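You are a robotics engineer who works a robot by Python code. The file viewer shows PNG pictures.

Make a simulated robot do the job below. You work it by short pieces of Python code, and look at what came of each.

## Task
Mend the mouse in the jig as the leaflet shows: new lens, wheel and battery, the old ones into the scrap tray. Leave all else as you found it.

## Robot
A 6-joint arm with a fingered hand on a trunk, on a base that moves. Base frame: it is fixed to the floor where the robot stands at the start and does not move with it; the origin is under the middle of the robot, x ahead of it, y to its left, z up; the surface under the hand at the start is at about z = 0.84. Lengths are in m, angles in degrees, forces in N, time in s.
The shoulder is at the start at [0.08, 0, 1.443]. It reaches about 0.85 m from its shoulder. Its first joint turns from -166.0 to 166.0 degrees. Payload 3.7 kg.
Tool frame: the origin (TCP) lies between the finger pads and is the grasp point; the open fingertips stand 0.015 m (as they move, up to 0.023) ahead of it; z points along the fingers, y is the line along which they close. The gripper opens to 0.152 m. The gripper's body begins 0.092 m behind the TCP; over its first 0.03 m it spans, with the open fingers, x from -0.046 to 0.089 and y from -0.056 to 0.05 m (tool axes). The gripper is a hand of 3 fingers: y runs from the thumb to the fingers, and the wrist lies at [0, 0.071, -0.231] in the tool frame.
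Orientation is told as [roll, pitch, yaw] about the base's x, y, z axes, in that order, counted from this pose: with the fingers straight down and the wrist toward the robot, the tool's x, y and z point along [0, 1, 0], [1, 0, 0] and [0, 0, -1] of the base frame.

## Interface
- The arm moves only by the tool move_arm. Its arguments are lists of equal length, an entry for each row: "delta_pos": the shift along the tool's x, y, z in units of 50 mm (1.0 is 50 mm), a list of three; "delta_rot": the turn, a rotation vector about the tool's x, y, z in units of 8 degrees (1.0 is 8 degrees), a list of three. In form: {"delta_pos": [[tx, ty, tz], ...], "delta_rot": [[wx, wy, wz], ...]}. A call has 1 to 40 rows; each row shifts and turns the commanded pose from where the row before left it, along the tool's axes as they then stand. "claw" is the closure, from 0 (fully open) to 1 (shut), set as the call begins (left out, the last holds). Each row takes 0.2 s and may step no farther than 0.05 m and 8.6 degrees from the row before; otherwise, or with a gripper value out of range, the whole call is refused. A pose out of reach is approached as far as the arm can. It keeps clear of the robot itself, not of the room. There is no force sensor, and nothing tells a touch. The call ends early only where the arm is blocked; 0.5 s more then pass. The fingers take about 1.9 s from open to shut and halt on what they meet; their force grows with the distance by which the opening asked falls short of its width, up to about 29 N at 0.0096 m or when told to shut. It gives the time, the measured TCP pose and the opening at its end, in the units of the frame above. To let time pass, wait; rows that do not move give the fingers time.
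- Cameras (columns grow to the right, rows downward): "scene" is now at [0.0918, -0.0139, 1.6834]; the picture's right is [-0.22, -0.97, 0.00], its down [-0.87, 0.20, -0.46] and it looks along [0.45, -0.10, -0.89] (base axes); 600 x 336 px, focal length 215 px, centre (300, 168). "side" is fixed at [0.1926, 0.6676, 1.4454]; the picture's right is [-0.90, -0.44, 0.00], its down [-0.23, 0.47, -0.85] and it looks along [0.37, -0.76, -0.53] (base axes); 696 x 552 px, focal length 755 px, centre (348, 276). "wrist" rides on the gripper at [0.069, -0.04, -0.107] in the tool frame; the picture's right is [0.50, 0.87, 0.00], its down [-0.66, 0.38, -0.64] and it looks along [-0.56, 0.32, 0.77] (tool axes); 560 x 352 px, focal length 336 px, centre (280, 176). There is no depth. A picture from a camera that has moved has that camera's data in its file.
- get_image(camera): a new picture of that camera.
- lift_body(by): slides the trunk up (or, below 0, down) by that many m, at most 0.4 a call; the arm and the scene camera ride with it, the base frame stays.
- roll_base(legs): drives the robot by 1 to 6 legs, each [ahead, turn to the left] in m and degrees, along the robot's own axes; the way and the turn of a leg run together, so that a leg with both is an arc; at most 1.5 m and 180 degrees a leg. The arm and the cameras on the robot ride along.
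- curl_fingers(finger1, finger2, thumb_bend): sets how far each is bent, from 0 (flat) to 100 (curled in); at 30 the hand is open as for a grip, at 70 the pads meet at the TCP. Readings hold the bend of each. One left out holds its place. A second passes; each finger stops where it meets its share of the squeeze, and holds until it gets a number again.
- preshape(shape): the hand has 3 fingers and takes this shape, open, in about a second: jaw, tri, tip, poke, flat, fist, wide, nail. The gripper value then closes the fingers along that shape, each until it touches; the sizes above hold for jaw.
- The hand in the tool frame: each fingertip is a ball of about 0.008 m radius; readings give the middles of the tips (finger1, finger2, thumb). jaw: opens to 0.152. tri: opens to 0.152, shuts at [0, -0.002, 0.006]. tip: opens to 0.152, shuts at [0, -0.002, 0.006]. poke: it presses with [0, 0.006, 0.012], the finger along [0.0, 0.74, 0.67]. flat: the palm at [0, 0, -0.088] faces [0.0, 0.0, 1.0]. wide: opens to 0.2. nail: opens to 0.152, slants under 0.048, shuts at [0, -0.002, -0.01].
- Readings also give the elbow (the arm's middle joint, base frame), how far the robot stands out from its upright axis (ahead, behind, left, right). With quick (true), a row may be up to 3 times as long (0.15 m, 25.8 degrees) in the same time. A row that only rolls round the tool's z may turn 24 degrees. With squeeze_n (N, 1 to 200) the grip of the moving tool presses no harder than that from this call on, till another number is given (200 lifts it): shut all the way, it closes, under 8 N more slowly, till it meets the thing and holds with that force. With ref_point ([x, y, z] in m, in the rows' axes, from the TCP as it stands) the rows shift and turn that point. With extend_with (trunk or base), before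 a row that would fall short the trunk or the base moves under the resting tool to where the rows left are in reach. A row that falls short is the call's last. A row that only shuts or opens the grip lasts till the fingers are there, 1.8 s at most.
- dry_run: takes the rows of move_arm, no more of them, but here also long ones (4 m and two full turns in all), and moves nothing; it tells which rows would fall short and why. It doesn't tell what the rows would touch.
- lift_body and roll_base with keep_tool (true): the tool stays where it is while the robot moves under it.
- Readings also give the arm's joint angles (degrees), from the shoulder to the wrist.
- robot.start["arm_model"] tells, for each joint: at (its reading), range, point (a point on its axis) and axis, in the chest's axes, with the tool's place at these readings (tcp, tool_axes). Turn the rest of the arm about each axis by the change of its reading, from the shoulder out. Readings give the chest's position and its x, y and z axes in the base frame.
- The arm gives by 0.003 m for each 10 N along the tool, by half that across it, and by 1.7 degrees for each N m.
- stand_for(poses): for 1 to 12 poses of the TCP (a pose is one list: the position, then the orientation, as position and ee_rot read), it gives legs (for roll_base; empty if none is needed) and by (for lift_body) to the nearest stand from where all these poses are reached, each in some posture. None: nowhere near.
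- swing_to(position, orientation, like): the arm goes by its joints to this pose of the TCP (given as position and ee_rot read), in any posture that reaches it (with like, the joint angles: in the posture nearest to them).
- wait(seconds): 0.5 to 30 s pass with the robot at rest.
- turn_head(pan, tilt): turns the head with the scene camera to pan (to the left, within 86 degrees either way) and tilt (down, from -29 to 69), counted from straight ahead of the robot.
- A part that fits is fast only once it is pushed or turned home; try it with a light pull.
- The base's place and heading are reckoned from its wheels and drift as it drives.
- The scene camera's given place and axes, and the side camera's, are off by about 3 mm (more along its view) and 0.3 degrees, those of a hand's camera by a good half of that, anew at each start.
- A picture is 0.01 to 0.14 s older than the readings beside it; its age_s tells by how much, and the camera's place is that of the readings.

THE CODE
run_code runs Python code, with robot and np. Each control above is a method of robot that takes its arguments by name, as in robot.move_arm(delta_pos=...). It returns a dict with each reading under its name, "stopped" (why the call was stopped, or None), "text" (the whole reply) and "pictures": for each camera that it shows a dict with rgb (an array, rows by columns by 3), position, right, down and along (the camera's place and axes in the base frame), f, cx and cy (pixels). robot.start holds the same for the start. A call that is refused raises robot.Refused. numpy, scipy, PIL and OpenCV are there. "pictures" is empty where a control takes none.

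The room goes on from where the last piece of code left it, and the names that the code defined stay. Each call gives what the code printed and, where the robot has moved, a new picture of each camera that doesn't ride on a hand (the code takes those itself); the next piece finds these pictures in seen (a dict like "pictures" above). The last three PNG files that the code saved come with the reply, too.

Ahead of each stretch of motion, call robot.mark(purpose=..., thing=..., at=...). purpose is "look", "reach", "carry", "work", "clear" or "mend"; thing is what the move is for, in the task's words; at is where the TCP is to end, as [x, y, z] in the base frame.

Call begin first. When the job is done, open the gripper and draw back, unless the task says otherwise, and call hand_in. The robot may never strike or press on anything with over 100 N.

Request:
begin()

```text
The code runs in /workdir/runs/start0.
clock: 0.0
position: [0.542, 0.2594, 1.0872]
ee_rot: [0.0, -0.2, 0.0]
grip_width: 0.1518
shape: jaw
bend: [30.0, 30.0, 30.0]
fingertips: [[0.0738, 0.0427, 0.006], [-0.0735, 0.0423, 0.0069], [-0.0007, -0.0843, 0.0052]]
joint angles: [-25.9, 77.0, 0.0, 2.3, 18.1, -115.2, 28.3]
elbow: [0.3891, 0.1494, 1.4016]
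trunk travel left (down, up): [-0.804, 0.036]
robot x, y, heading: [0.0011, -0.0021, 0.0]
stands out: [0.672, 0.268, 0.354, 0.304]
chest position: [0.0001, 0.0004, 1.4434]
chest axes: [[1.0, 0.0, 0.0], [0.0, 1.0, -0.0001], [0.0, 0.0001, 1.0]]
head pan, tilt: [-12.9, 62.8]
at 0 s; pictures: scene, side
```

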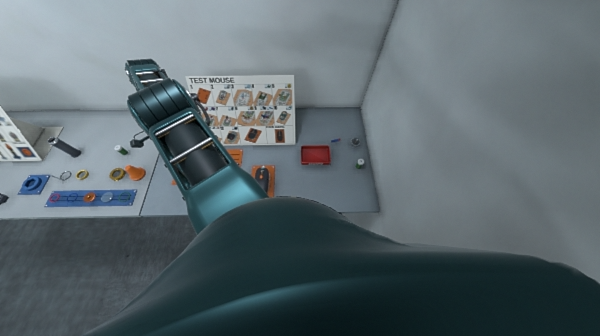

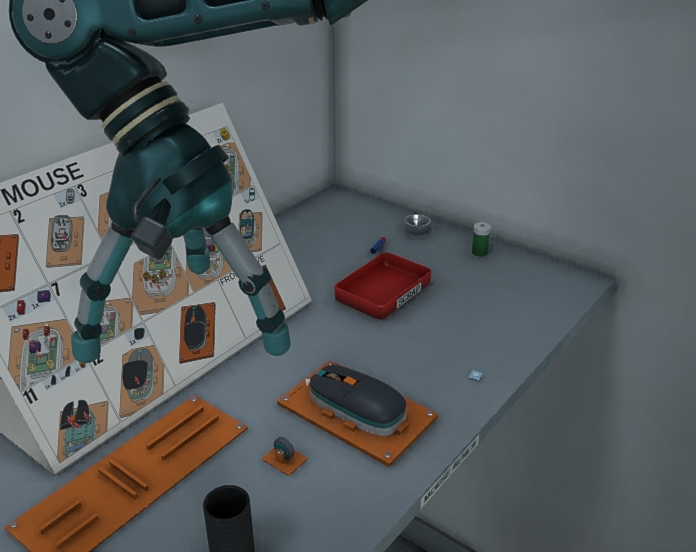

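```python
from PIL import Image
import cv2, os
print(os.getcwd())
print(robot.start.keys())
print(robot.start['arm_model'])
def save(p,name,scale=1,crop=None):
    im=Image.fromarray(p['rgb'] if isinstance(p,dict) else p)
    if crop: im=im.crop(crop)
    if scale!=1: im=im.resize((int(im.width*scale),int(im.height*scale)),Image.LANCZOS)
    im.save(name)
for c in ['scene','side','wrist']:
    r=robot.get_image(camera=c)
    p=r['pictures'][c]
    print(c,{k:v for k,v in p.items() if k!='rgb'})
    globals()['p0_'+c]=p
    save(p,c+'.png',2)
```

```text
/workdir/runs/start0
dict_keys(['stopped', 'text', 'clock', 'position', 'ee_rot', 'grip_width', 'shape', 'bend', 'fingertips', 'joint angles', 'elbow', 'trunk travel left (down, up)', 'robot x, y, heading', 'stands out', 'chest position', 'chest axes', 'head pan, tilt', 'pictures', 'arm_model'])
{'at': [-25.88, 77.03, 0.0, 2.29, 18.05, -115.17, 28.27], 'range': [[-164.0, 164.0], [-66.0, 124.0], [0.0, 0.0], [2.0, 147.0], [-164.0, 164.0], [-115.0, 55.0], [-172.0, 172.0]], 'point': [[0.0799, -0.0001, 0.0983], [0.0799, -0.0001, 0.0001], [0.1697, 0.0434, -0.0229], [0.3863, 0.1485, -0.0423], [0.4545, 0.1815, -0.0923], [0.6118, 0.2579, -0.1253], [0.5669, 0.2579, -0.179]], 'axis': [[0.0, 0.0001, -1.0], [0.4364, -0.8997, -0.0001], [0.0, 0.0, 0.0], [0.4364, -0.8997, -0.0001], [0.8842, 0.4289, -0.1852], [0.3633, -0.8805, -0.3046], [-0.6418, 0.0005, -0.7668]], 'slides': [False, False, False, False, False, False, False], 'tcp': [0.5414, 0.258, -0.3559], 'tool_axes': [[-0.0001, 1.0, 0.0007], [1.0, 0.0001, 0.0013], [0.0013, 0.0007, -1.0]]}
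scene {'position': array([ 0.0918, -0.0139,  1.6834]), 'right': array([-2.224e-01, -9.750e-01,  1.000e-04]), 'down': array([-0.8672,  0.1978, -0.457 ]), 'along': array([ 0.4455, -0.1017, -0.8895]), 'f': 215.4, 'cx': 300.0, 'cy': 168.0, 'age_s': 0.014}
side {'position': array([0.1926, 0.6676, 1.4454]), 'right': array([-0.8975, -0.4409,  0.    ]), 'down': array([-0.2327,  0.4736, -0.8495]), 'along': array([ 0.3746, -0.7624, -0.5276]), 'f': 755.3, 'cx': 348.0, 'cy': 276.0, 'age_s': 0.046}
wrist {'position': array([0.5   , 0.3274, 1.1945]), 'right': array([8.656e-01, 5.007e-01, 6.000e-04]), 'down': array([ 0.3828, -0.6629,  0.6435]), 'along': array([ 0.3226, -0.5567, -0.7655]), 'f': 336.2, 'cx': 280.0, 'cy': 176.0, 'age_s': 0.016}
at 0 s; pictures: scene.png, side.png, wrist.png
```

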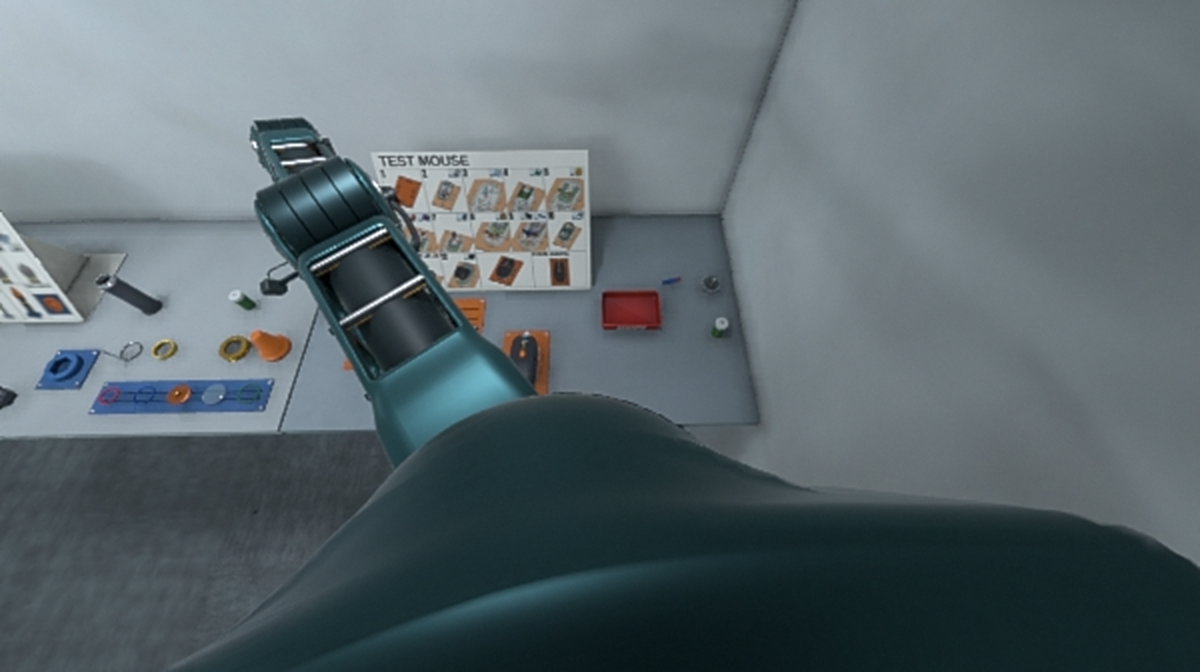

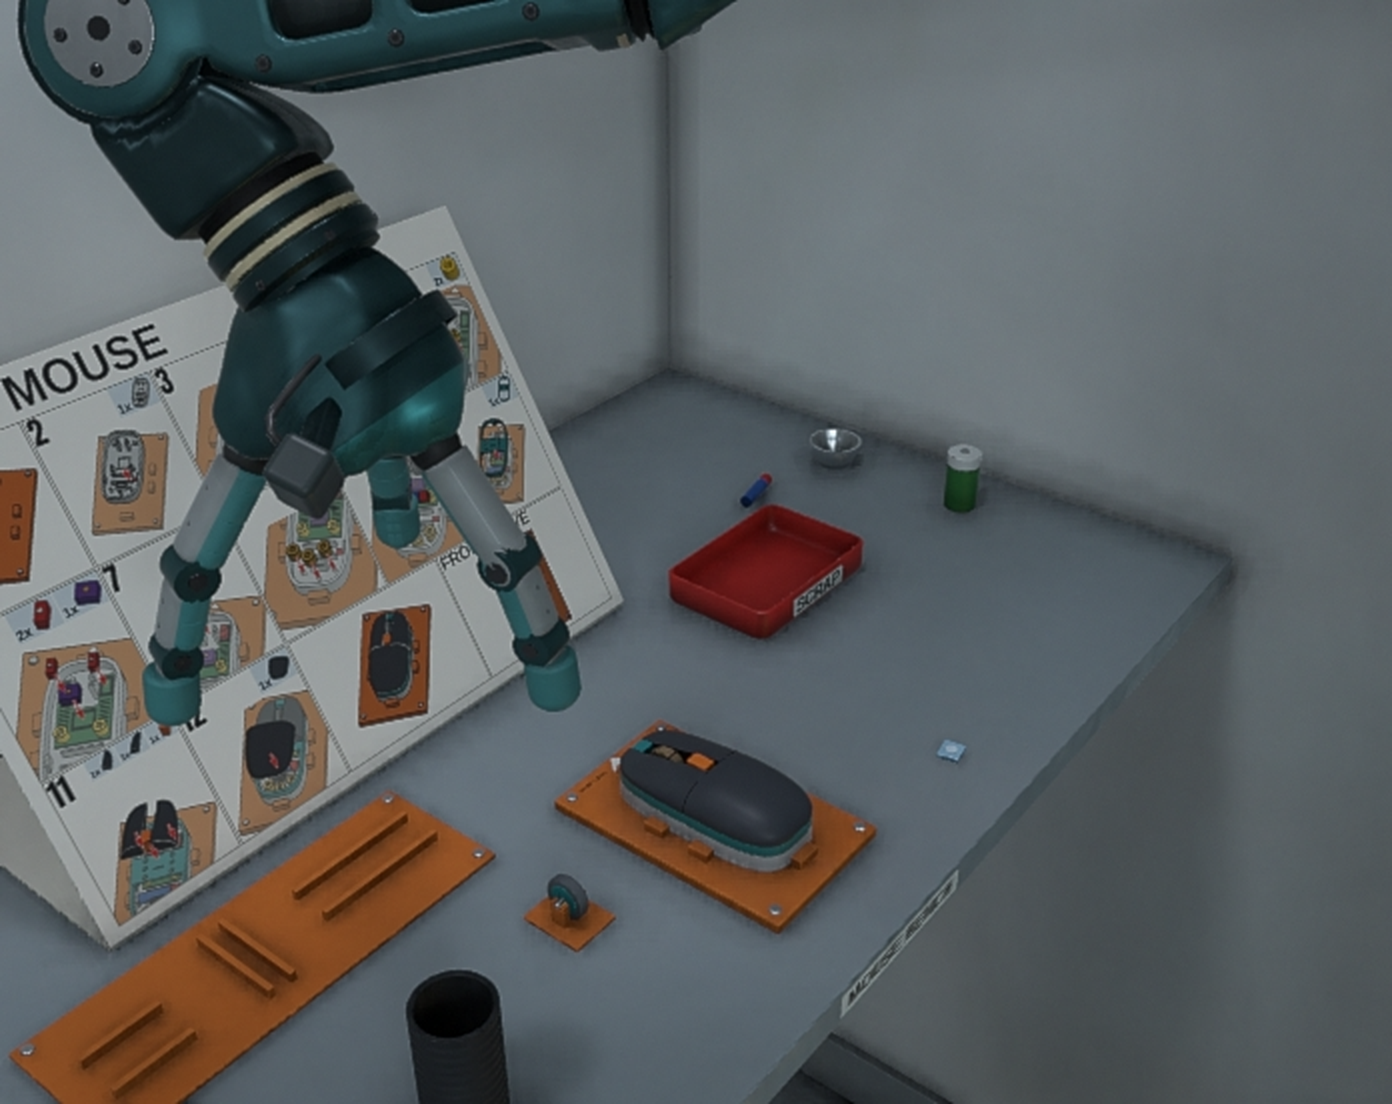

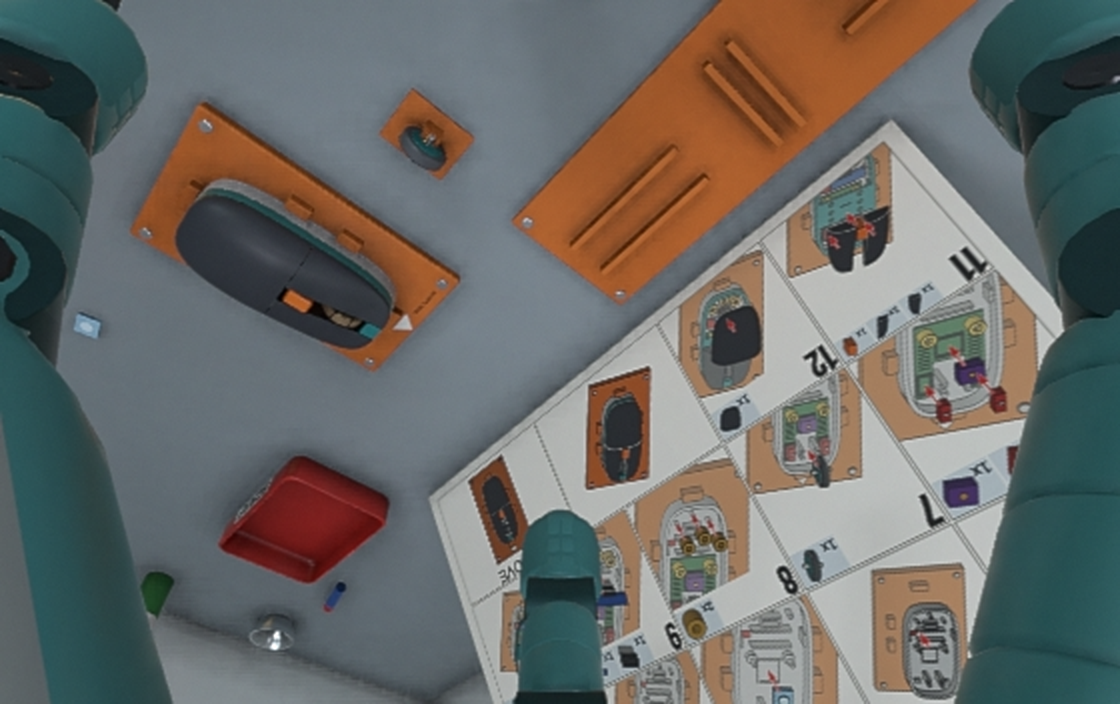

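```python
from scipy.spatial.transform import Rotation as Rot
def ray(p,u,v):
    d=p['along']+p['right']*(u-p['cx'])/p['f']+p['down']*(v-p['cy'])/p['f']
    return np.array(p['position']),d/np.linalg.norm(d)
def onz(p,u,v,z=0.84):
    o,d=ray(p,u,v); return o+d*(z-o[2])/d[2]
def proj(p,X):
    X=np.asarray(X,float); q=X-p['position']
    a=q@p['along']
    return np.stack([p['cx']+p['f']*(q@p['right'])/a,p['cy']+p['f']*(q@p['down'])/a],-1)
def tri(obs):
    A=np.zeros((3,3));b=np.zeros(3)
    for p,u,v in obs:
        o,d=ray(p,u,v);M=np.eye(3)-np.outer(d,d);A+=M;b+=M@o
    X=np.linalg.solve(A,b)
    return X,[np.round(proj(p,X)-[u,v],1) for p,u,v in obs]
np.set_printoptions(precision=4,suppress=True)
S=p0_side;W=p0_wrist;C=p0_scene
pts={'jig near-left screw':((776,910),(205,125)),'jig near right':((860,828),(146,233)),'jig far-left':((571,798),(442,283)),'jig far right':((660,727),(371,362)),
'lens':((951,749),(87,325)),'batt':((757,490),(335,597)),'rack r1':((481,855),(527,221)),'rack r2':((389,798),(619,294)),'leaflet bl':((112,947),(891,121)),'leaflet br':((622,602),(430,498)),
'bowl':((836,445),(273,632)),'wheel':((567,893),(424,147))}
for k,(a,b) in pts.items():
    print(k,tri([(S,a[0]/2,a[1]/2),(W,b[0]/2,b[1]/2)]))
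print(tri([(S,445/2,207/2),(C,588/2,150/2)]))
print(tri([(S,622/2,602/2),(C,591/2,289/2)]))
print('tray',[onz(S,u/2,v/2,0.86) for u,v in [(670,575),(770,507),(862,540),(765,615)]])
save(S,'a.png',5,(260,340,460,480))
save(W,'b.png',5,(50,30,260,200))
save(C,'c.png',6,(180,65,380,205))
```

```text
jig near-left screw (array([0.4108, 0.1253, 0.8599]), [array([ 0.6, -0.8]), array([ 0.8, -0.7])])
jig near right (array([0.3943, 0.0435, 0.8584]), [array([ 0.6, -1. ]), array([ 0.8, -0.9])])
jig far-left (array([0.553 , 0.0972, 0.8611]), [array([ 0.6, -0.5]), array([ 0.6, -0.5])])
jig far right (array([0.5377, 0.0152, 0.8601]), [array([ 0.2, -0.3]), array([ 0.2, -0.3])])
lens (array([ 0.3709, -0.05  ,  0.8551]), [array([ 0.1, -0.4]), array([ 0.3, -0.4])])
batt (array([ 0.6109, -0.2939,  0.8528]), [array([-0.,  0.]), array([-0. ,  0.1])])
rack r1 (array([0.5788, 0.1546, 0.8535]), [array([ 0.2, -0.1]), array([ 0.3, -0.1])])
rack r2 (array([0.6508, 0.1406, 0.8569]), [array([ 0.6, -0.2]), array([ 0.6, -0.2])])
leaflet bl (array([0.7125, 0.2991, 0.8552]), [array([0.1, 0. ]), array([ 0.2, -0. ])])
leaflet br (array([ 0.6287, -0.1026,  0.856 ]), [array([ 0.1, -0.5]), array([ 0.2, -0.4])])
bowl (array([ 0.5758, -0.3742,  0.8621]), [array([0. , 0.7]), array([-0.1,  0.7])])
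wheel (array([0.5105, 0.1746, 0.8717]), [array([ 0.2, -0.1]), array([ 0.2, -0.1])])
(array([ 0.7826, -0.1477,  1.1044]), [array([-0.1, -0.1]), array([0. , 0.1])])
(array([ 0.6367, -0.1168,  0.8441]), [array([0.1, 0.1]), array([-0. , -0.1])])
tray [array([ 0.6112, -0.1421,  0.86  ]), array([ 0.586 , -0.2626,  0.86  ]), array([ 0.5049, -0.248 ,  0.86  ]), array([ 0.5294, -0.1255,  0.86  ])]
at 0 s; pictures: a.png, b.png, c.png
```

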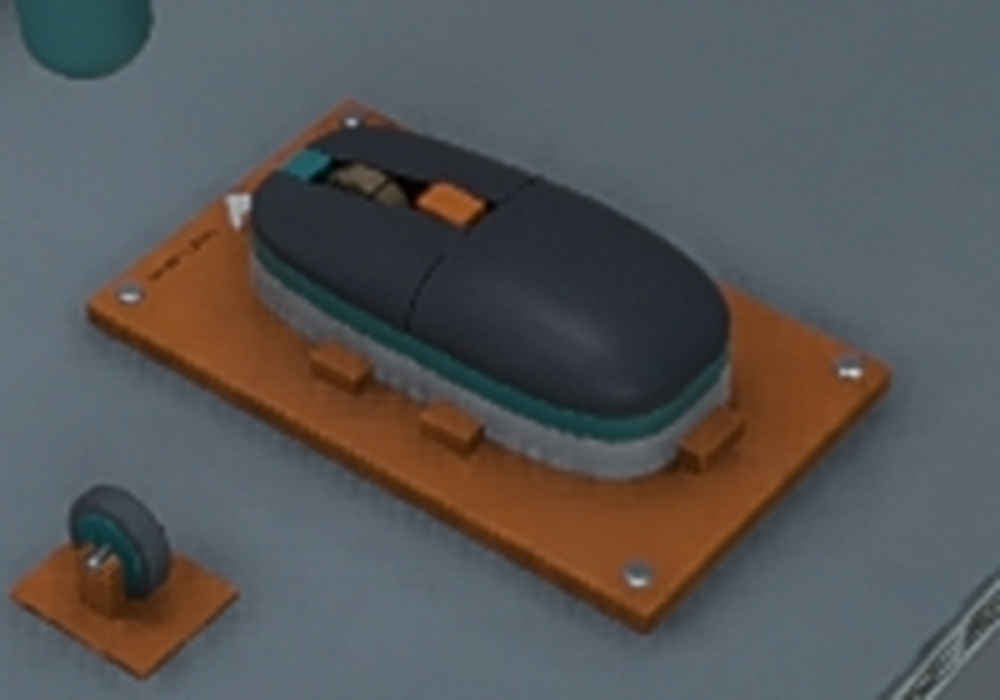

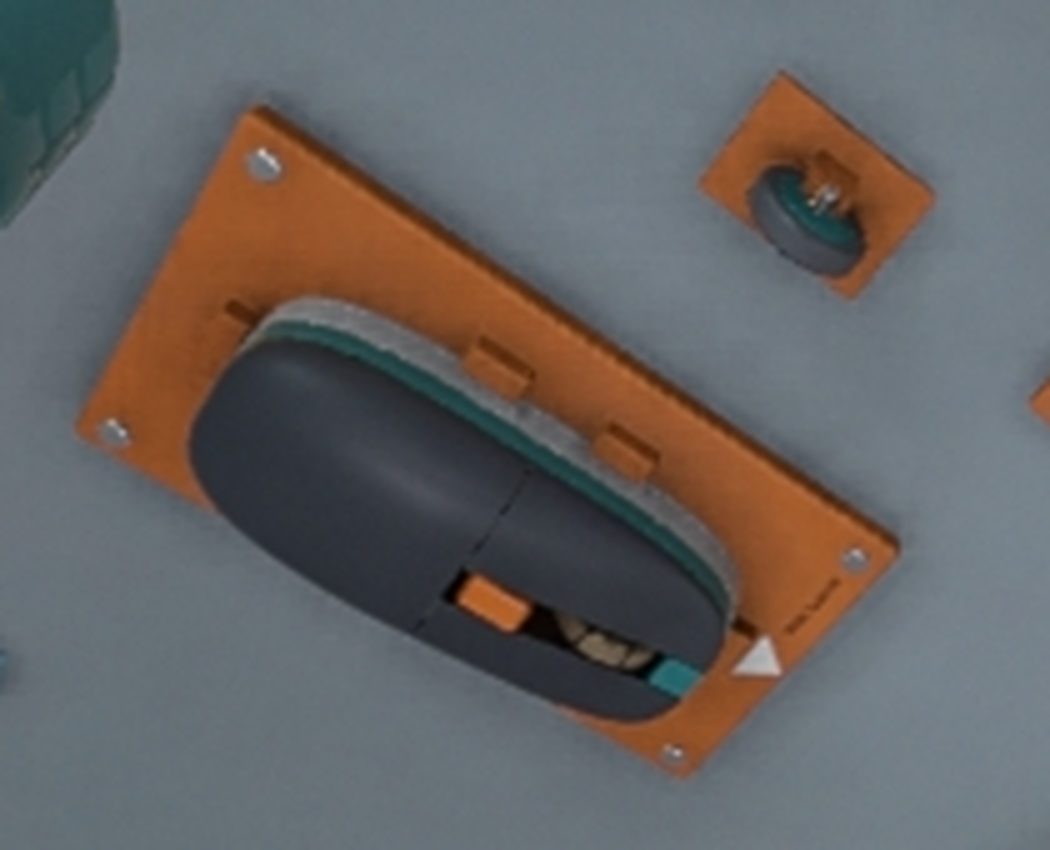

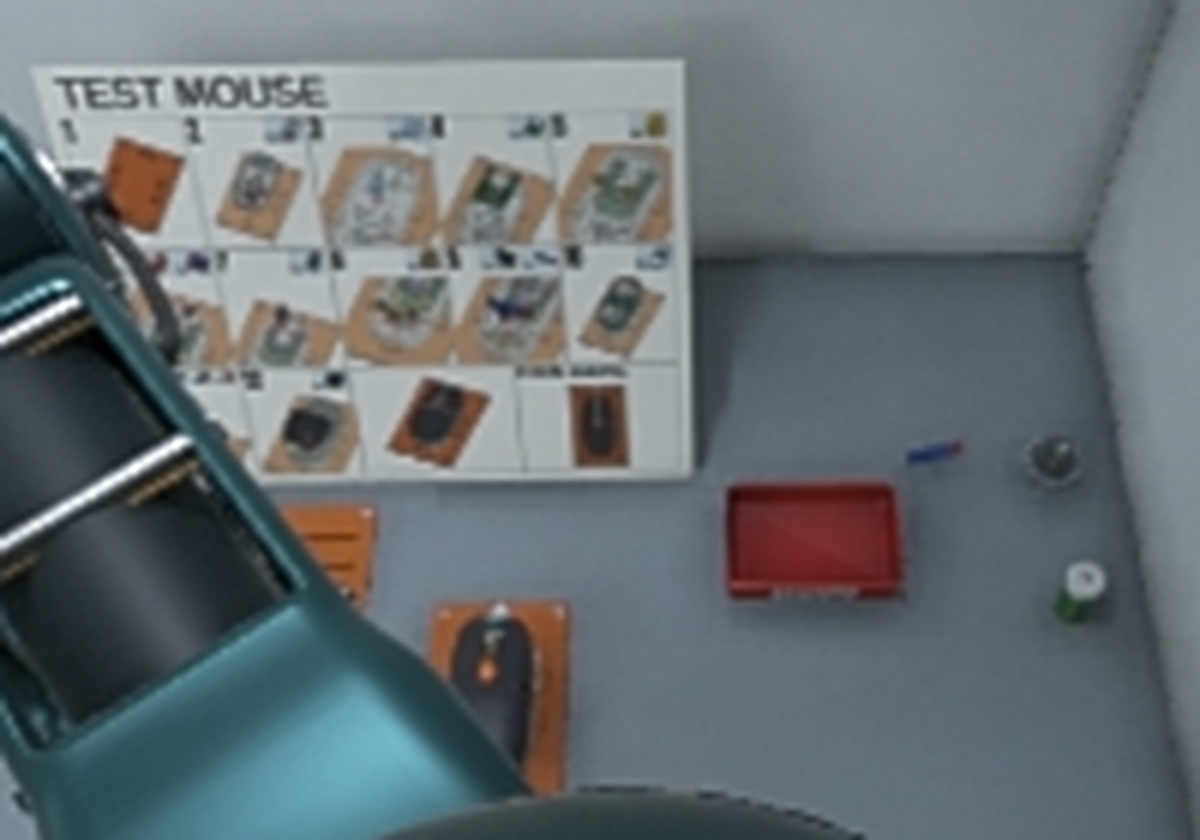

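```python
LB=np.array([0.7125,0.2991,0.8552]);LR=np.array([0.6287,-0.1026,0.856]);LT=np.array([0.7826,-0.1477,1.1044])
def rect(p,O,ex,ey,w,h,res,interp=cv2.INTER_CUBIC):
    # image of a plane: O top-left, ex right, ey down
    xs=np.arange(int(w/res))*res;ys=np.arange(int(h/res))*res
    X=O+xs[None,:,None]*ex+ys[:,None,None]*ey
    uv=proj(p,X).astype(np.float32)
    return cv2.remap(p['rgb'],uv[...,0]-0.5,uv[...,1]-0.5,interp)
ex=(LR-LB)/np.linalg.norm(LR-LB); ey=(LR-LT); ey-=ex*(ey@ex); Hh=np.linalg.norm(ey); ey/=Hh
print(ex,ey,Hh,np.linalg.norm(LR-LB))
Lex,Ley=ex,ey
LO=LB-ey*Hh
save(rect(W,LO,ex,ey,0.42,0.30,0.0003),'a.png')
save(rect(S,LO,ex,ey,0.42,0.30,0.0003),'b.png')
```

```text
[-0.2042 -0.9789  0.0019] [-0.5302  0.1089 -0.8409] 0.2953767311927451 0.4103485957085755
at 0 s; pictures: a.png, b.png
```

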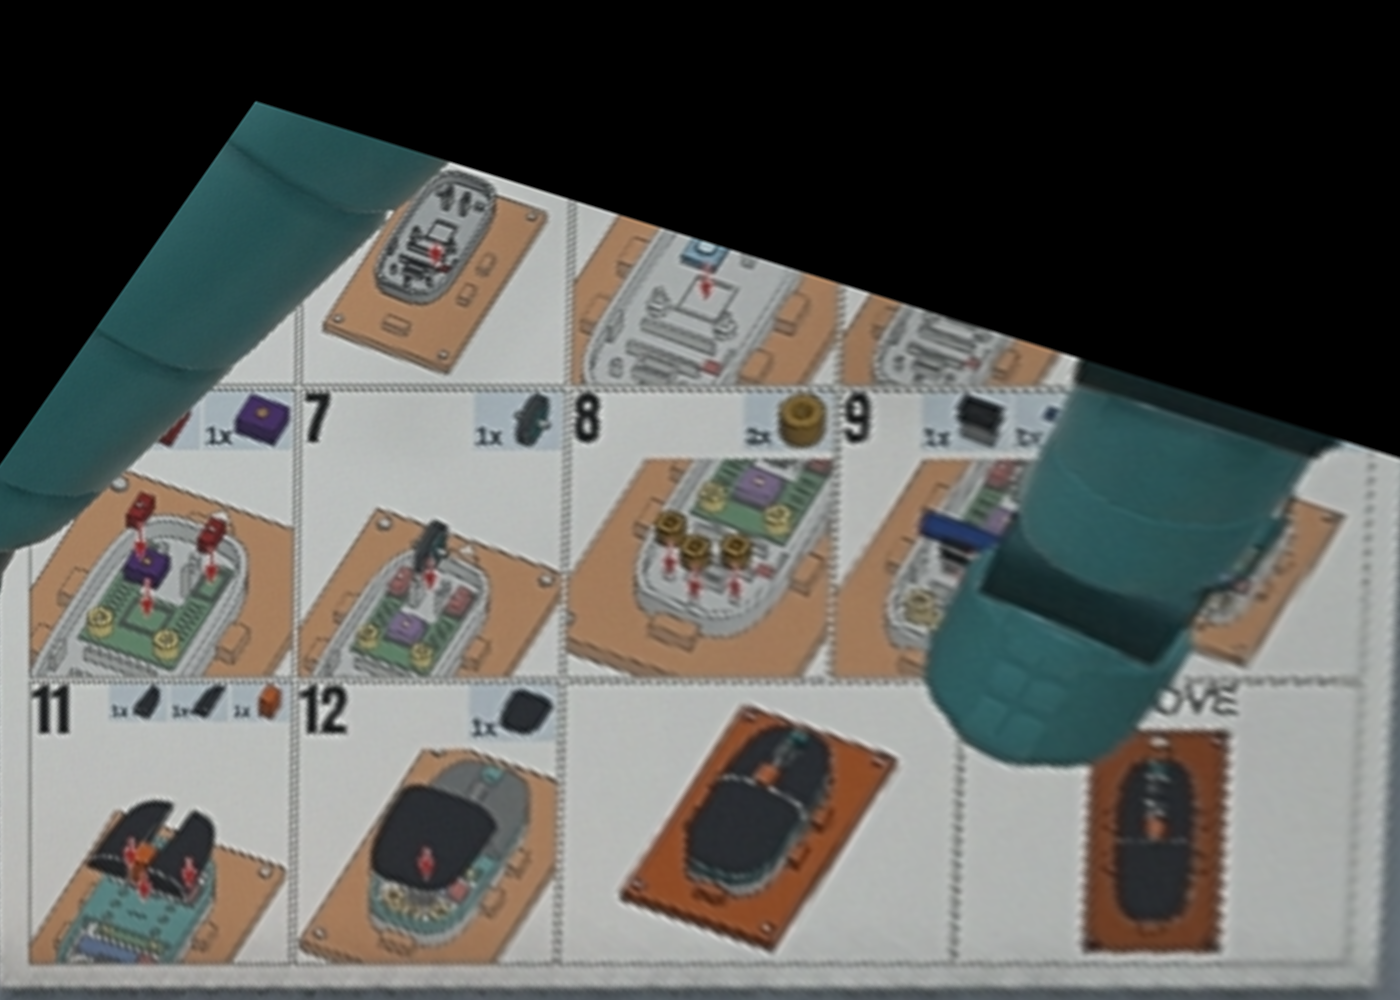

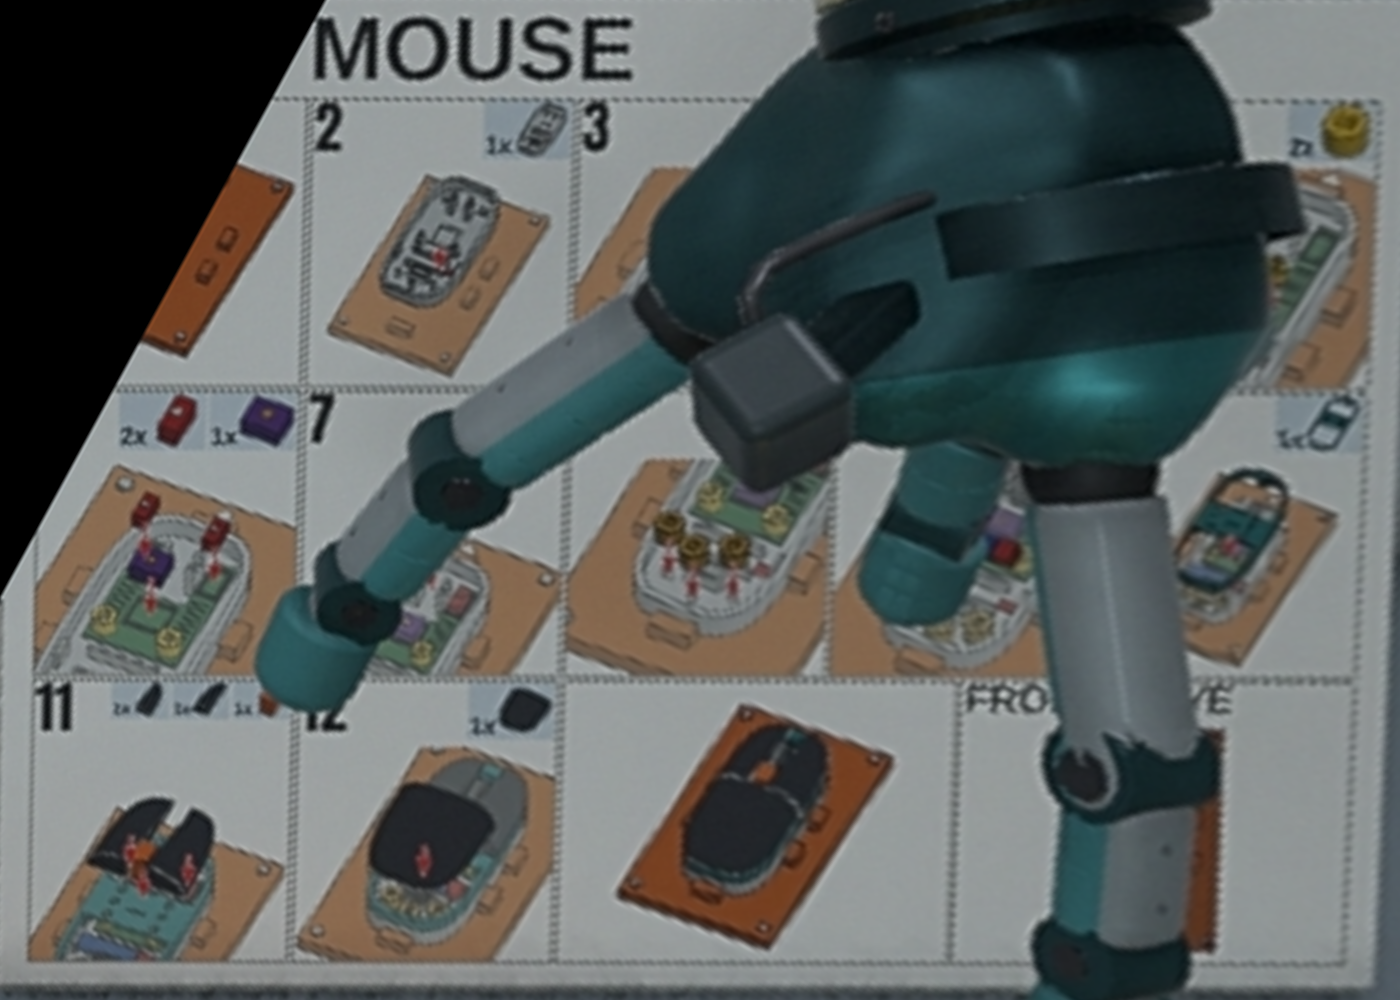

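```python
from scipy.optimize import least_squares
R0=np.array([[0,1,0],[1,0,0],[0,0,-1.]]).T
def R_of(rpy): return Rot.from_euler('xyz',rpy,degrees=True).as_matrix()@R0
def rpy_of(R): return Rot.from_matrix(R@R0.T).as_euler('xyz',degrees=True)
AM=robot.start['arm_model']
AT=np.array(AM['at']);RG=np.array(AM['range']);PT=np.array(AM['point']);AX=np.array(AM['axis'])
TCP0=np.array(AM['tcp']);TA0=np.array(AM['tool_axes']).T
IDX=[0,1,3,4,5,6]
def fk(q,chest=np.array([0,0,1.4434]),pts=False):
    R=np.eye(3);t=np.zeros(3);P=[]
    for i in range(7):
        P.append(R@PT[i]+t+chest)
        if i==2: continue
        Ri=Rot.from_rotvec(AX[i]/np.linalg.norm(AX[i])*np.radians(q[i]-AT[i])).as_matrix()
        t=t+R@(PT[i]-Ri@PT[i]);R=R@Ri
    if pts: return R@TCP0+t+chest,R@TA0,np.array(P)
    return R@TCP0+t+chest,R@TA0
def ik(p,R,q0,chest=np.array([0,0,1.4434])):
    def f(x):
        q=np.zeros(7);q[IDX]=x
        pp,RR=fk(q,chest)
        return np.r_[(pp-p)*100,Rot.from_matrix(RR@R.T).as_rotvec()*20]
    x0=np.clip(np.array(q0)[IDX],RG[IDX,0]+1e-3,RG[IDX,1]-1e-3)
    s=least_squares(f,x0,bounds=(RG[IDX,0],RG[IDX,1]),max_nfev=60)
    q=np.zeros(7);q[IDX]=s.x
    return q,np.linalg.norm(s.fun)
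q0=np.array(robot.start['joint angles'])
print(fk(q0))
for cz in [1.4434,1.35,1.25]:
  print('chest',cz)
  for z in [0.87,0.97]:
    for sg in [1,-1]:
      q=q0.copy();q[3]=40
      for yaw in [-11,20*sg,50*sg,-11.5+90*sg,120*sg,-11.5+180*sg]:
        q,e=ik(np.array([0.475,0.07,z]),R_of([0,0,yaw]),q,np.array([0,0,cz]))
        print(z,yaw,np.round(q),round(e,2))
```

```text
(array([0.541 , 0.2582, 1.0873]), array([[-0.    ,  1.    ,  0.0002],
       [ 1.    ,  0.    ,  0.0008],
       [ 0.0008,  0.0002, -1.    ]]))
chest 1.4434
0.87 -11 [  -7.   37.    0.   39.   13. -115.   19.] 0.89
0.87 20 [ -12.   39.    0.   35.   -6. -115.   -9.] 0.95
0.87 50 [ -16.   31.    0.   51.  -24. -115.  -38.] 0.3
0.87 78.5 [ -19.   24.    0.   63.  -35. -107.  -64.] 0.0
0.87 120 [ -20.   15.    0.   78.  -39.  -86. -100.] 0.0
0.87 168.5 [ -15.    6.    0.   90.  -19.  -60. -150.] 0.0
0.87 -11 [  -7.   37.    0.   39.   13. -115.   19.] 0.89
0.87 -20 [  -6.   34.    0.   44.   18. -115.   28.] 0.73
0.87 -50 [  -2.   26.    0.   60.   33. -110.   57.] 0.0
0.87 -101.5 [ -0.  14.   0.  79.  39. -85. 101.] 0.0
0.87 -120 [ -1.  10.   0.  84.  35. -74. 118.] 0.0
0.87 -191.5 [  1.   3.   0.  90.  15. -50. 172.] 7.59
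0.97 -11 [  -7.   62.    0.    2.   12. -113.   18.] 4.93
0.97 20 [ -12.   62.    0.    2.   -6. -114.   -8.] 4.75
0.97 50 [ -16.   62.    0.    2.  -22. -110.  -33.] 5.52
0.97 78.5 [ -19.   61.    0.    2.  -34. -102.  -55.] 7.01
0.97 120 [-22.  60.   0.   2. -43. -84. -87.] 10.04
0.97 168.5 [ -16.   61.    0.    2.  -25.  -59. -141.] 13.33
0.97 -11 [  -7.   62.    0.    2.   12. -113.   18.] 4.93
0.97 -20 [  -6.   62.    0.    2.   17. -112.   25.] 5.16
0.97 -50 [  -2.   61.    0.    2.   31. -104.   49.] 6.5
0.97 -101.5 [  1.  60.   0.   2.  43. -83.  88.] 10.16
0.97 -120 [  1.  60.   0.   2.  41. -74. 105.] 11.58
0.97 -191.5 [ -1.  60.   0.   2.  15. -52. 172.] 15.64
chest 1.35
0.87 -11 [  -7.   62.    0.    2.   12. -112.   18.] 4.73
0.87 20 [ -12.   62.    0.    2.   -6. -113.   -8.] 4.55
0.87 50 [ -16.   61.    0.    2.  -22. -109.  -33.] 5.32
0.87 78.5 [ -19.   61.    0.    2.  -34. -101.  -55.] 6.81
0.87 120 [-22.  60.   0.   2. -43. -83. -86.] 9.83
0.87 168.5 [ -16.   60.    0.    2.  -26.  -58. -140.] 13.13
0.87 -11 [  -7.   62.    0.    2.   12. -112.   18.] 4.73
0.87 -20 [  -6.   61.    0.    2.   17. -111.   25.] 4.97
0.87 -50 [  -2.   61.    0.    2.   31. -103.   48.] 6.3
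0.87 -101.5 [  1.  60.   0.   2.  43. -82.  87.] 9.95
0.87 -120 [  1.  60.   0.   2.  41. -73. 104.] 11.38
0.87 -191.5 [ -1.  59.   0.   2.  15. -51. 172.] 15.42
0.97 -11 [  -8.   69.    0.    2.   13. -115.   24.] 9.21
0.97 20 [ -11.   68.    0.    2.   -7. -115.  -12.] 9.5
0.97 50 [ -14.   69.    0.    2.  -24. -115.  -42.] 8.69
0.97 78.5 [ -19.   70.    0.    2.  -36. -114.  -63.] 9.4
0.97 120 [-21.  70.   0.   2. -41. -95. -96.] 12.48
0.97 168.5 [ -16.   71.    0.    2.  -21.  -73. -148.] 15.67
0.97 -11 [  -8.   69.    0.    2.   13. -115.   24.] 9.21
0.97 -20 [  -7.   69.    0.    2.   19. -115.   33.] 8.93
0.97 -50 [  -3.   70.    0.    2.   33. -115.   57.] 8.91
0.97 -101.5 [  1.  70.   0.   2.  41. -95.  97.] 12.6
0.97 -120 [ -0.  70.   0.   2.  37. -86. 114.] 14.01
0.97 -191.5 [ -1.  70.   0.   2.  13. -68. 172.] 18.14
chest 1.25
0.87 -11 [  -8.   69.    0.    2.   13. -115.   24.] 9.21
0.87 20 [ -11.   68.    0.    2.   -7. -115.  -12.] 9.5
0.87 50 [ -14.   69.    0.    2.  -24. -115.  -42.] 8.69
0.87 78.5 [ -19.   70.    0.    2.  -36. -114.  -63.] 9.4
0.87 120 [-21.  70.   0.   2. -41. -95. -96.] 12.48
0.87 168.5 [ -16.   71.    0.    2.  -21.  -73. -148.] 15.67
0.87 -11 [  -8.   69.    0.    2.   13. -115.   24.] 9.21
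0.87 -20 [  -7.   69.    0.    2.   19. -115.   33.] 8.93
0.87 -50 [  -3.   70.    0.    2.   33. -115.   57.] 8.91
0.87 -101.5 [  1.  70.   0.   2.  41. -95.  97.] 12.6
0.87 -120 [ -0.  70.   0.   2.  37. -86. 114.] 14.01
0.87 -191.5 [ -1.  70.   0.   2.  13. -68. 172.] 18.14
0.97 -11 [ -10.   77.    0.    2.   16. -115.   35.] 14.89
0.97 20 [  -9.   76.    0.    2.   -8. -115.  -18.] 15.57
0.97 50 [ -12.   78.    0.    2.  -26. -115.  -55.] 13.34
0.97 78.5 [ -16.   80.    0.    2.  -37. -115.  -76.] 11.8
0.97 120 [ -20.   81.    0.    2.  -41. -106. -105.] 14.04
0.97 168.5 [ -15.   82.    0.    2.  -19.  -86. -153.] 17.06
0.97 -11 [ -10.   77.    0.    2.   16. -115.   35.] 14.89
0.97 -20 [ -10.   77.    0.    2.   21. -115.   45.] 14.17
0.97 -50 [  -5.   79.    0.    2.   34. -115.   70.] 12.02
0.97 -101.5 [  -0.   81.    0.    2.   41. -105.  106.] 14.17
0.97 -120 [ -1.  81.   0.   2.  35. -96. 123.] 15.51
0.97 -191.5 [ -3.  82.   0.   2.  10. -82. 172.] 19.72
at 0 s; pictures: none, as the robot has not moved
```

```python
def ikb(p,R,chest=np.array([0,0,1.4434]),yawhint=None):
    best=None
    y=rpy_of(R)[2] if yawhint is None else yawhint
    for q in ([-10,30,0,70,-30*np.sign(y),-90,-0.85*y],[-10,45,0,45,0,-100,-0.85*y]):
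        r=ik(np.array(p,float),R,np.array(q,float),chest)
        if best is None or r[1]<best[1]-1e-4: best=r
        if best[1]<1e-3: break
    return best
for cz in [1.479,1.4434,1.35]:
  print('chest',cz)
  for z in [0.87,0.97]:
      for yaw in [-160,-130,-101.5,-60,-11.5,40,78.5,120,168.5]:
        q,e=ikb(np.array([0.475,0.07,z]),R_of([0,0,yaw]),np.array([0,0,cz]))
        print(z,yaw,np.round(q),round(e,2))
```

```text
chest 1.479
0.87 -160 [ -8.   6.   0.  82.  10. -49. 164.] 0.0
0.87 -130 [ -3.   9.   0.  78.  32. -62. 124.] 0.0
0.87 -101.5 [ -0.  15.   0.  70.  40. -79.  96.] 0.0
0.87 -60 [ -1.  26.   0.  52.  35. -99.  60.] 0.0
0.87 -11.5 [  -7.   38.    0.   29.   12. -106.   18.] 0.0
0.87 40 [ -14.   37.    0.   33.  -17. -106.  -25.] 0.0
0.87 78.5 [-19.  26.   0.  52. -34. -99. -59.] 0.0
0.87 120 [-20.  16.   0.  69. -40. -80. -94.] 0.0
0.87 168.5 [ -15.    7.    0.   81.  -21.  -53. -147.] 0.0
0.97 -160 [ -8.   7.   0. 103.   8. -71. 168.] 0.0
0.97 -130 [ -3.  10.   0. 100.  29. -81. 135.] 0.0
0.97 -101.5 [ -0.  15.   0.  92.  39. -96. 110.] 0.0
0.97 -60 [  -2.   23.    0.   79.   39. -115.   75.] 1.03
0.97 -11.5 [  -7.   59.    0.    2.   12. -108.   17.] 3.85
0.97 40 [ -14.   52.    0.   18.  -18. -115.  -27.] 4.24
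0.97 78.5 [ -18.   23.    0.   78.  -39. -115.  -74.] 1.33
0.97 120 [ -20.   15.    0.   92.  -40.  -97. -108.] 0.0
0.97 168.5 [ -15.    7.    0.  102.  -17.  -73. -155.] 0.0
chest 1.4434
0.87 -160 [ -8.   6.   0.  91.   9. -57. 166.] 0.0
0.87 -130 [ -3.   9.   0.  87.  31. -69. 128.] 0.0
0.87 -101.5 [ -0.  14.   0.  79.  39. -85. 101.] 0.0
0.87 -60 [  -1.   24.    0.   64.   36. -106.   66.] 0.0
0.87 -11.5 [  -7.   37.    0.   39.   13. -115.   20.] 0.89
0.87 40 [ -14.   34.    0.   44.  -18. -115.  -28.] 0.74
0.87 78.5 [ -19.   24.    0.   63.  -35. -107.  -64.] 0.0
0.87 120 [ -20.   15.    0.   78.  -39.  -86. -100.] 0.0
0.87 168.5 [ -15.    6.    0.   90.  -19.  -60. -150.] 0.0
0.97 -160 [ -8.   8.   0. 109.   8. -78. 169.] 0.0
0.97 -130 [ -3.  11.   0. 105.  28. -87. 139.] 0.0
0.97 -101.5 [  -0.   16.    0.   98.   40. -101.  114.] 0.0
0.97 -60 [  -2.   22.    0.   86.   41. -115.   81.] 3.14
0.97 -11.5 [  -7.   62.    0.    2.   12. -113.   18.] 4.94
0.97 40 [ -15.   62.    0.    2.  -17. -112.  -25.] 5.16
0.97 78.5 [ -18.   22.    0.   85.  -40. -115.  -80.] 3.46
0.97 120 [ -20.   16.    0.   98.  -40. -102. -113.] 0.0
0.97 168.5 [ -15.    9.    0.  108.  -17.  -81. -157.] 0.0
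chest 1.35
0.87 -160 [ -8.   8.   0. 108.   8. -77. 169.] 0.0
0.87 -130 [ -3.  11.   0. 104.  28. -86. 138.] 0.0
0.87 -101.5 [  -0.   16.    0.   97.   40. -100.  113.] 0.0
0.87 -60 [  -2.   22.    0.   84.   40. -115.   80.] 2.76
0.87 -11.5 [  -7.   62.    0.    2.   12. -112.   18.] 4.74
0.87 40 [ -15.   61.    0.    2.  -17. -111.  -25.] 4.97
0.87 78.5 [ -18.   22.    0.   84.  -40. -115.  -79.] 3.08
0.87 120 [ -20.   16.    0.   97.  -40. -101. -112.] 0.0
0.87 168.5 [ -15.    9.    0.  107.  -17.  -79. -156.] 0.0
0.97 -160 [ -8.  16.   0. 121.   8. -98. 172.] 0.0
0.97 -130 [  -3.   19.    0.  117.   29. -104.  148.] 0.0
0.97 -101.5 [  -0.   23.    0.  110.   44. -115.  127.] 0.03
0.97 -60 [  -1.   20.    0.  104.   48. -115.   95.] 7.92
0.97 -11.5 [  -8.   69.    0.    2.   14. -115.   25.] 9.19
0.97 40 [ -13.   69.    0.    2.  -19. -115.  -33.] 8.93
0.97 78.5 [ -18.   20.    0.  104.  -48. -115.  -94.] 8.26
0.97 120 [ -20.   23.    0.  109.  -45. -115. -126.] 0.3
0.97 168.5 [ -15.   17.    0.  120.  -17.  -99. -162.] 0.0
at 0 s; pictures: none, as the robot has not moved
```

```python
places={'mouse':(0.475,0.07),'mfront':(0.52,0.06),'mback':(0.44,0.075),'rack1':(0.62,0.19),'rack2':(0.64,0.29),'rack3':(0.66,0.39),'wheel':(0.51,0.175),'lens':(0.37,-0.05),'tray':(0.55,-0.19),'batt':(0.61,-0.29)}
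for dx,dy in [(0,0),(-0.06,0),(0,0.1),(-0.04,0.1)]:
  print('base',dx,dy)
  for k,(x,y) in places.items():
    s=''
    for yaw in [-101.5,-11.5,78.5,168.5]:
      s+=f' |{yaw}:'
      for z in [0.85,0.90,0.95,1.0]:
        q,e=ikb(np.array([x,y,z]),R_of([0,0,yaw]),np.array([dx,dy,1.479]))
        s+=(' %4d'%q[5]) if e<0.02 else '    x'
    print('%-7s'%k,s)
```

```text
base 0 0
mouse    |-101.5:  -74  -84  -92 -100 |-11.5:    x    x    x    x |78.5:  -93 -105    x    x |168.5:  -48  -59  -69  -79
mfront   |-101.5:  -70  -81  -89  -97 |-11.5:    x    x    x    x |78.5:    x  -97 -108    x |168.5:  -44  -55  -66  -76
mback    |-101.5:  -76  -85  -93 -101 |-11.5: -108    x    x    x |78.5:  -99 -110    x    x |168.5:  -50  -61  -71  -81
rack1    |-101.5:    x    x    x  -71 |-11.5:    x    x    x    x |78.5:    x    x    x    x |168.5:    x    x  -50  -62
rack2    |-101.5:    x    x    x    x |-11.5:    x    x    x    x |78.5:    x    x    x    x |168.5:    x    x    x    x
rack3    |-101.5:    x    x    x    x |-11.5:    x    x    x    x |78.5:    x    x    x    x |168.5:    x    x    x    x
wheel    |-101.5:  -59  -71  -80  -88 |-11.5:    x    x -110    x |78.5:    x    x -109    x |168.5:  -48  -59  -69  -78
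lens     |-101.5:  -93 -102 -110    x |-11.5:    x    x    x    x |78.5:  -95 -104 -112    x |168.5:    x    x    x    x
tray     |-101.5:    x    x  -89 -102 |-11.5:    x    x    x    x |78.5:    x    x  -85  -94 |168.5:    x    x    x    x
batt     |-101.5:    x    x    x    x |-11.5:    x    x    x    x |78.5:    x    x    x    x |168.5:    x    x    x    x
base -0.06 0
mouse    |-101.5:  -66  -78  -87  -95 |-11.5:    x    x -110    x |78.5:    x  -92 -106    x |168.5:  -42  -54  -65  -74
mfront   |-101.5:    x  -70  -82  -91 |-11.5:    x    x    x    x |78.5:    x    x    x -106 |168.5:  -34  -48  -60  -70
mback    |-101.5:  -71  -81  -90  -98 |-11.5:    x -107    x    x |78.5:  -82 -101 -112    x |168.5:  -46  -57  -68  -77
rack1    |-101.5:    x    x    x    x |-11.5:    x    x    x    x |78.5:    x    x    x    x |168.5:    x    x    x    x
rack2    |-101.5:    x    x    x    x |-11.5:    x    x    x    x |78.5:    x    x    x    x |168.5:    x    x    x    x
rack3    |-101.5:    x    x    x    x |-11.5:    x    x    x    x |78.5:    x    x    x    x |168.5:    x    x    x    x
wheel    |-101.5:    x  -61  -73  -82 |-11.5:    x    x    x    x |78.5:    x    x    x    x |168.5:    x  -50  -61  -71
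lens     |-101.5:  -89  -97 -106 -113 |-11.5: -113    x    x    x |78.5:  -92 -101 -109    x |168.5:    x    x    x    x
tray     |-101.5:    x    x    x    x |-11.5:    x    x    x    x |78.5:    x    x    x    x |168.5:    x    x    x    x
batt     |-101.5:    x    x    x    x |-11.5:    x    x    x    x |78.5:    x    x    x    x |168.5:    x    x    x    x
base 0 0.1
mouse    |-101.5:  -83  -92 -100 -108 |-11.5:    x    x    x    x |78.5:  -89 -100 -108    x |168.5:  -44  -55  -66  -77
mfront   |-101.5:  -76  -88  -97 -104 |-11.5:    x    x    x    x |78.5:  -77  -93 -103 -111 |168.5:  -41  -53  -63    x
mback    |-101.5:  -86  -95 -103 -111 |-11.5: -111    x    x    x |78.5:  -93 -103 -111    x |168.5:  -45  -56  -67  -78
rack1    |-101.5:    x    x  -68  -82 |-11.5:    x    x    x    x |78.5:    x    x    x    x |168.5:    x  -39  -53  -64
rack2    |-101.5:    x    x    x    x |-11.5:    x    x    x    x |78.5:    x    x    x    x |168.5:    x    x    x  -57
rack3    |-101.5:    x    x    x    x |-11.5:    x    x    x    x |78.5:    x    x    x    x |168.5:    x    x    x    x
wheel    |-101.5:  -70  -80  -89  -97 |-11.5:    x    x    x    x |78.5:    x  -99 -110    x |168.5:  -45  -56  -67  -77
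lens     |-101.5: -100 -110    x    x |-11.5:    x    x    x    x |78.5:  -83  -92 -100 -108 |168.5:    x    x    x    x
tray     |-101.5:    x    x    x    x |-11.5:    x    x    x    x |78.5:    x    x    x  -81 |168.5:    x    x    x    x
batt     |-101.5:    x    x    x    x |-11.5:    x    x    x    x |78.5:    x    x    x    x |168.5:    x    x    x    x
base -0.04 0.1
mouse    |-101.5:  -76  -88  -97 -104 |-11.5:    x    x    x    x |78.5:  -80  -95 -104 -112 |168.5:  -41  -53  -64  -74
mfront   |-101.5:    x  -80  -91 -100 |-11.5:    x    x    x -108 |78.5:    x  -81  -97 -106 |168.5:  -36  -49  -60    x
mback    |-101.5:  -82  -91 -100 -107 |-11.5:    x    x    x    x |78.5:  -89  -99 -108    x |168.5:  -44  -55  -66  -76
rack1    |-101.5:    x    x    x    x |-11.5:    x    x    x    x |78.5:    x    x    x    x |168.5:    x    x  -41  -56
rack2    |-101.5:    x    x    x    x |-11.5:    x    x    x    x |78.5:    x    x    x    x |168.5:    x    x    x    x
rack3    |-101.5:    x    x    x    x |-11.5:    x    x    x    x |78.5:    x    x    x    x |168.5:    x    x    x    x
wheel    |-101.5:  -60  -76  -85  -93 |-11.5:    x    x    x    x |78.5:    x    x -102 -112 |168.5:  -40  -53  -63  -73
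lens     |-101.5:  -96 -105 -114    x |-11.5: -110    x    x    x |78.5:  -83  -91 -100 -107 |168.5:    x    x    x    x
tray     |-101.5:    x    x    x    x |-11.5:    x    x    x    x |78.5:    x    x    x    x |168.5:    x    x    x    x
batt     |-101.5:    x    x    x    x |-11.5:    x    x    x    x |78.5:    x    x    x    x |168.5:    x    x    x    x
at 0 s; pictures: none, as the robot has not moved
```

```python
CAMP=np.array([0.069,-0.04,-0.107])
Rs=R_of([0,0,0])
CAMR=np.stack([Rs.T@W['right'],Rs.T@W['down'],Rs.T@W['along']],1)
print(CAMR)
def camfrom(p,R):
    M=R@CAMR
    return dict(position=p+R@CAMP,right=M[:,0],down=M[:,1],along=M[:,2],f=336.2,cx=280.,cy=176.)
Ln=np.cross(Lex,Ley); Ln=-Ln if Ln[0]>0 else Ln
print(Ln)
corn=np.array([LO+Lex*a+Ley*b for a in (0.18,0.40) for b in (0.04,0.195)])
tipsT=np.array([[0.073,0.042,0.006],[-0.073,0.042,0.006],[0,-0.084,0.006]])
qw,_=ikb(np.array([0.475,0.07,0.98]),R_of([0,0,-101.5]));print(qw)
def cost(x):
    q=np.zeros(7);q[IDX]=x
    p,R=fk(q);c=camfrom(p,R)
    uv=proj(c,corn)
    r=[np.maximum(0,75-uv[:,0])/5,np.maximum(0,uv[:,0]-485)/5,np.maximum(0,5-uv[:,1])/5,np.maximum(0,uv[:,1]-275)/5]
    cl=(p+tipsT@R.T-LO)@Ln
    r.append(np.maximum(0,0.045-cl)*300)
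    r.append(np.linalg.norm(corn-c['position'],axis=1)*12)
    v=corn.mean(0)-c['position'];v/=np.linalg.norm(v)
    r.append((v+Ln)*3)
    r.append((x-(q0[IDX]+qw[IDX])/2)/50)
    return np.concatenate(r)
rng=np.random.default_rng(0);sol=[]
for i in range(25):
    x0=np.clip((q0[IDX]+qw[IDX])/2+rng.normal(0,30,6),RG[IDX,0]+6,RG[IDX,1]-6)
    s=least_squares(cost,x0,bounds=(RG[IDX,0]+5,RG[IDX,1]-5),max_nfev=80)
    sol.append((s.cost,s.x))
sol.sort(key=lambda a:a[0])
for c,x in sol[::3]:
    q=np.zeros(7);q[IDX]=x;p,R=fk(q);cm=camfrom(p,R)
    print(round(c,1),np.round(x),p,np.round(rpy_of(R)),np.linalg.norm(corn-cm['position'],axis=1),np.round(proj(cm,corn)).tolist())
```

```text
[[ 0.5007 -0.6629 -0.5567]
 [ 0.8656  0.3828  0.3226]
 [-0.0006 -0.6435  0.7655]]
[-0.8229  0.1728  0.5412]
[  -0.1243   16.5335    0.       99.7175   40.2221 -102.8736  115.6961]
20.4 [  14.   58.    7.   27. -110.  111.] [ 0.4189 -0.073   1.0009] [-53. -16. -99.] [0.3078 0.2495 0.2372 0.1541] [[422.0, 81.0], [486.0, 276.0], [128.0, 3.0], [75.0, 276.0]]
21.6 [ -18.   48.   42.  -44. -101.  -11.] [0.6842 0.0389 1.0235] [-43. -14.  46.] [0.249  0.197  0.2943 0.2519] [[422.0, 267.0], [486.0, 5.0], [127.0, 225.0], [75.0, 5.0]]
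22.3 [-10.  34.  70.   8. -79.  44.] [0.7196 0.0725 1.036 ] [ 36. -48. -60.] [0.1783 0.1806 0.3159 0.3171] [[455.0, 4.0], [93.0, 4.0], [366.0, 276.0], [189.0, 276.0]]
22.3 [-10.  34.  70.   8. -79.  44.] [0.7196 0.0725 1.036 ] [ 36. -48. -60.] [0.1783 0.1806 0.3159 0.3171] [[455.0, 4.0], [93.0, 4.0], [366.0, 276.0], [189.0, 276.0]]
22.3 [-10.  34.  70.   8. -79.  44.] [0.7196 0.0725 1.036 ] [ 36. -48. -60.] [0.1783 0.1806 0.3159 0.3171] [[455.0, 4.0], [93.0, 4.0], [366.0, 276.0], [189.0, 276.0]]
22.5 [ 15.  47.  23.  15. -94.  94.] [ 0.4585 -0.1339  0.8958] [-28. -24. -96.] [0.325  0.2492 0.2359 0.1101] [[354.0, 102.0], [486.0, 230.0], [75.0, 44.0], [75.0, 275.0]]
22.9 [ -1.  28.  81.  33. -47.  87.] [0.7387 0.0151 1.091 ] [  55.    8. -112.] [0.1834 0.2805 0.2346 0.3163] [[75.0, 4.0], [92.0, 225.0], [486.0, 123.0], [363.0, 263.0]]
179.5 [ -8.  56.  17. -35. -70.  93.] [ 0.6757 -0.1177  1.0359] [  5. -73. -79.] [0.137  0.1369 0.1481 0.1481] [[39.0, 280.0], [521.0, 279.0], [516.0, -12.0], [44.0, -11.0]]
4158.5 [-10.  58.  14. -15. -39. 128.] [ 0.7113 -0.013   0.9783] [  38.  -26. -130.] [0.0573 0.1464 0.1845 0.2285] [[570.0, 481.0], [-208.0, 226.0], [716.0, -57.0], [349.0, 135.0]]
at 0 s; pictures: none, as the robot has not moved
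```

```python
pw=np.array([0.46,0.075,0.985]);Rw=R_of([0,0,-101.5])
qw,e=ikb(pw,Rw);print(qw,e)
for t in np.linspace(0,1,11):
    q=q0*(1-t)+qw*t
    p,R,P=fk(q,pts=True)
    tp=p+tipsT@R.T
    print(round(t,1),p,np.round(rpy_of(R)),'minz',tp[:,2].min().round(3),'leaf',((np.r_[tp,[p+R@CAMP]]-LO)@Ln).min().round(3),'elbow',P[3])
cm=camfrom(pw,Rw)
print(proj(cm,[[0.41,0.125,0.85],[0.394,0.043,0.85],[0.553,0.097,0.85],[0.538,0.015,0.85],[0.475,0.075,0.88]]))
print('tube top',onz(S,227,501,0.95),onz(S,227,501,0.97))
```

```text
[  -0.9118   14.4631    0.      103.9817   40.3282 -104.0952  117.7034] 3.4591670823979677e-14
0.0 [0.541  0.2582 1.0873] [ 0. -0.  0.] minz 1.081 leaf 0.209 elbow [0.3862 0.1486 1.4009]
0.1 [0.5638 0.2394 1.0641] [ -1.  -3. -10.] minz 1.053 leaf 0.187 elbow [0.3863 0.1325 1.3641]
0.2 [0.5792 0.2178 1.0434] [ -2.  -6. -21.] minz 1.028 leaf 0.151 elbow [0.3818 0.1152 1.3282]
0.3 [0.5869 0.1946 1.0252] [ -1.  -8. -31.] minz 1.007 leaf 0.122 elbow [0.3728 0.0973 1.2937]
0.4 [0.5871 0.1709 1.0096] [ -1.  -9. -42.] minz 0.99 leaf 0.103 elbow [0.3593 0.0795 1.2609]
0.5 [0.5801 0.148  0.9969] [  0. -10. -52.] minz 0.977 leaf 0.093 elbow [0.3415 0.0622 1.2304]
0.6 [0.5664 0.1268 0.9872] [  1.  -9. -63.] minz 0.968 leaf 0.093 elbow [0.3196 0.0461 1.2023]
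0.7 [0.5468 0.1083 0.9808] [  2.  -8. -73.] minz 0.963 leaf 0.101 elbow [0.294  0.0315 1.1772]
0.8 [0.5219 0.0931 0.9781] [  2.  -6. -83.] minz 0.964 leaf 0.118 elbow [0.265  0.0191 1.1552]
0.9 [0.4927 0.0819 0.9794] [  1.  -3. -92.] minz 0.969 leaf 0.143 elbow [0.2332 0.009  1.1366]
1.0 [0.46  0.075 0.985] [  -0.   -0. -102.] minz 0.979 leaf 0.174 elbow [0.1991 0.0018 1.1217]
[[ 197.0301   83.6675]
 [ 291.0038  129.7424]
 [ 296.5944 -145.2256]
 [ 416.3171  -52.3309]
 [ 287.7608   34.1587]]
tube top [0.4776 0.3181 0.95  ] [0.4661 0.3322 0.97  ]
at 0 s; pictures: none, as the robot has not moved
```

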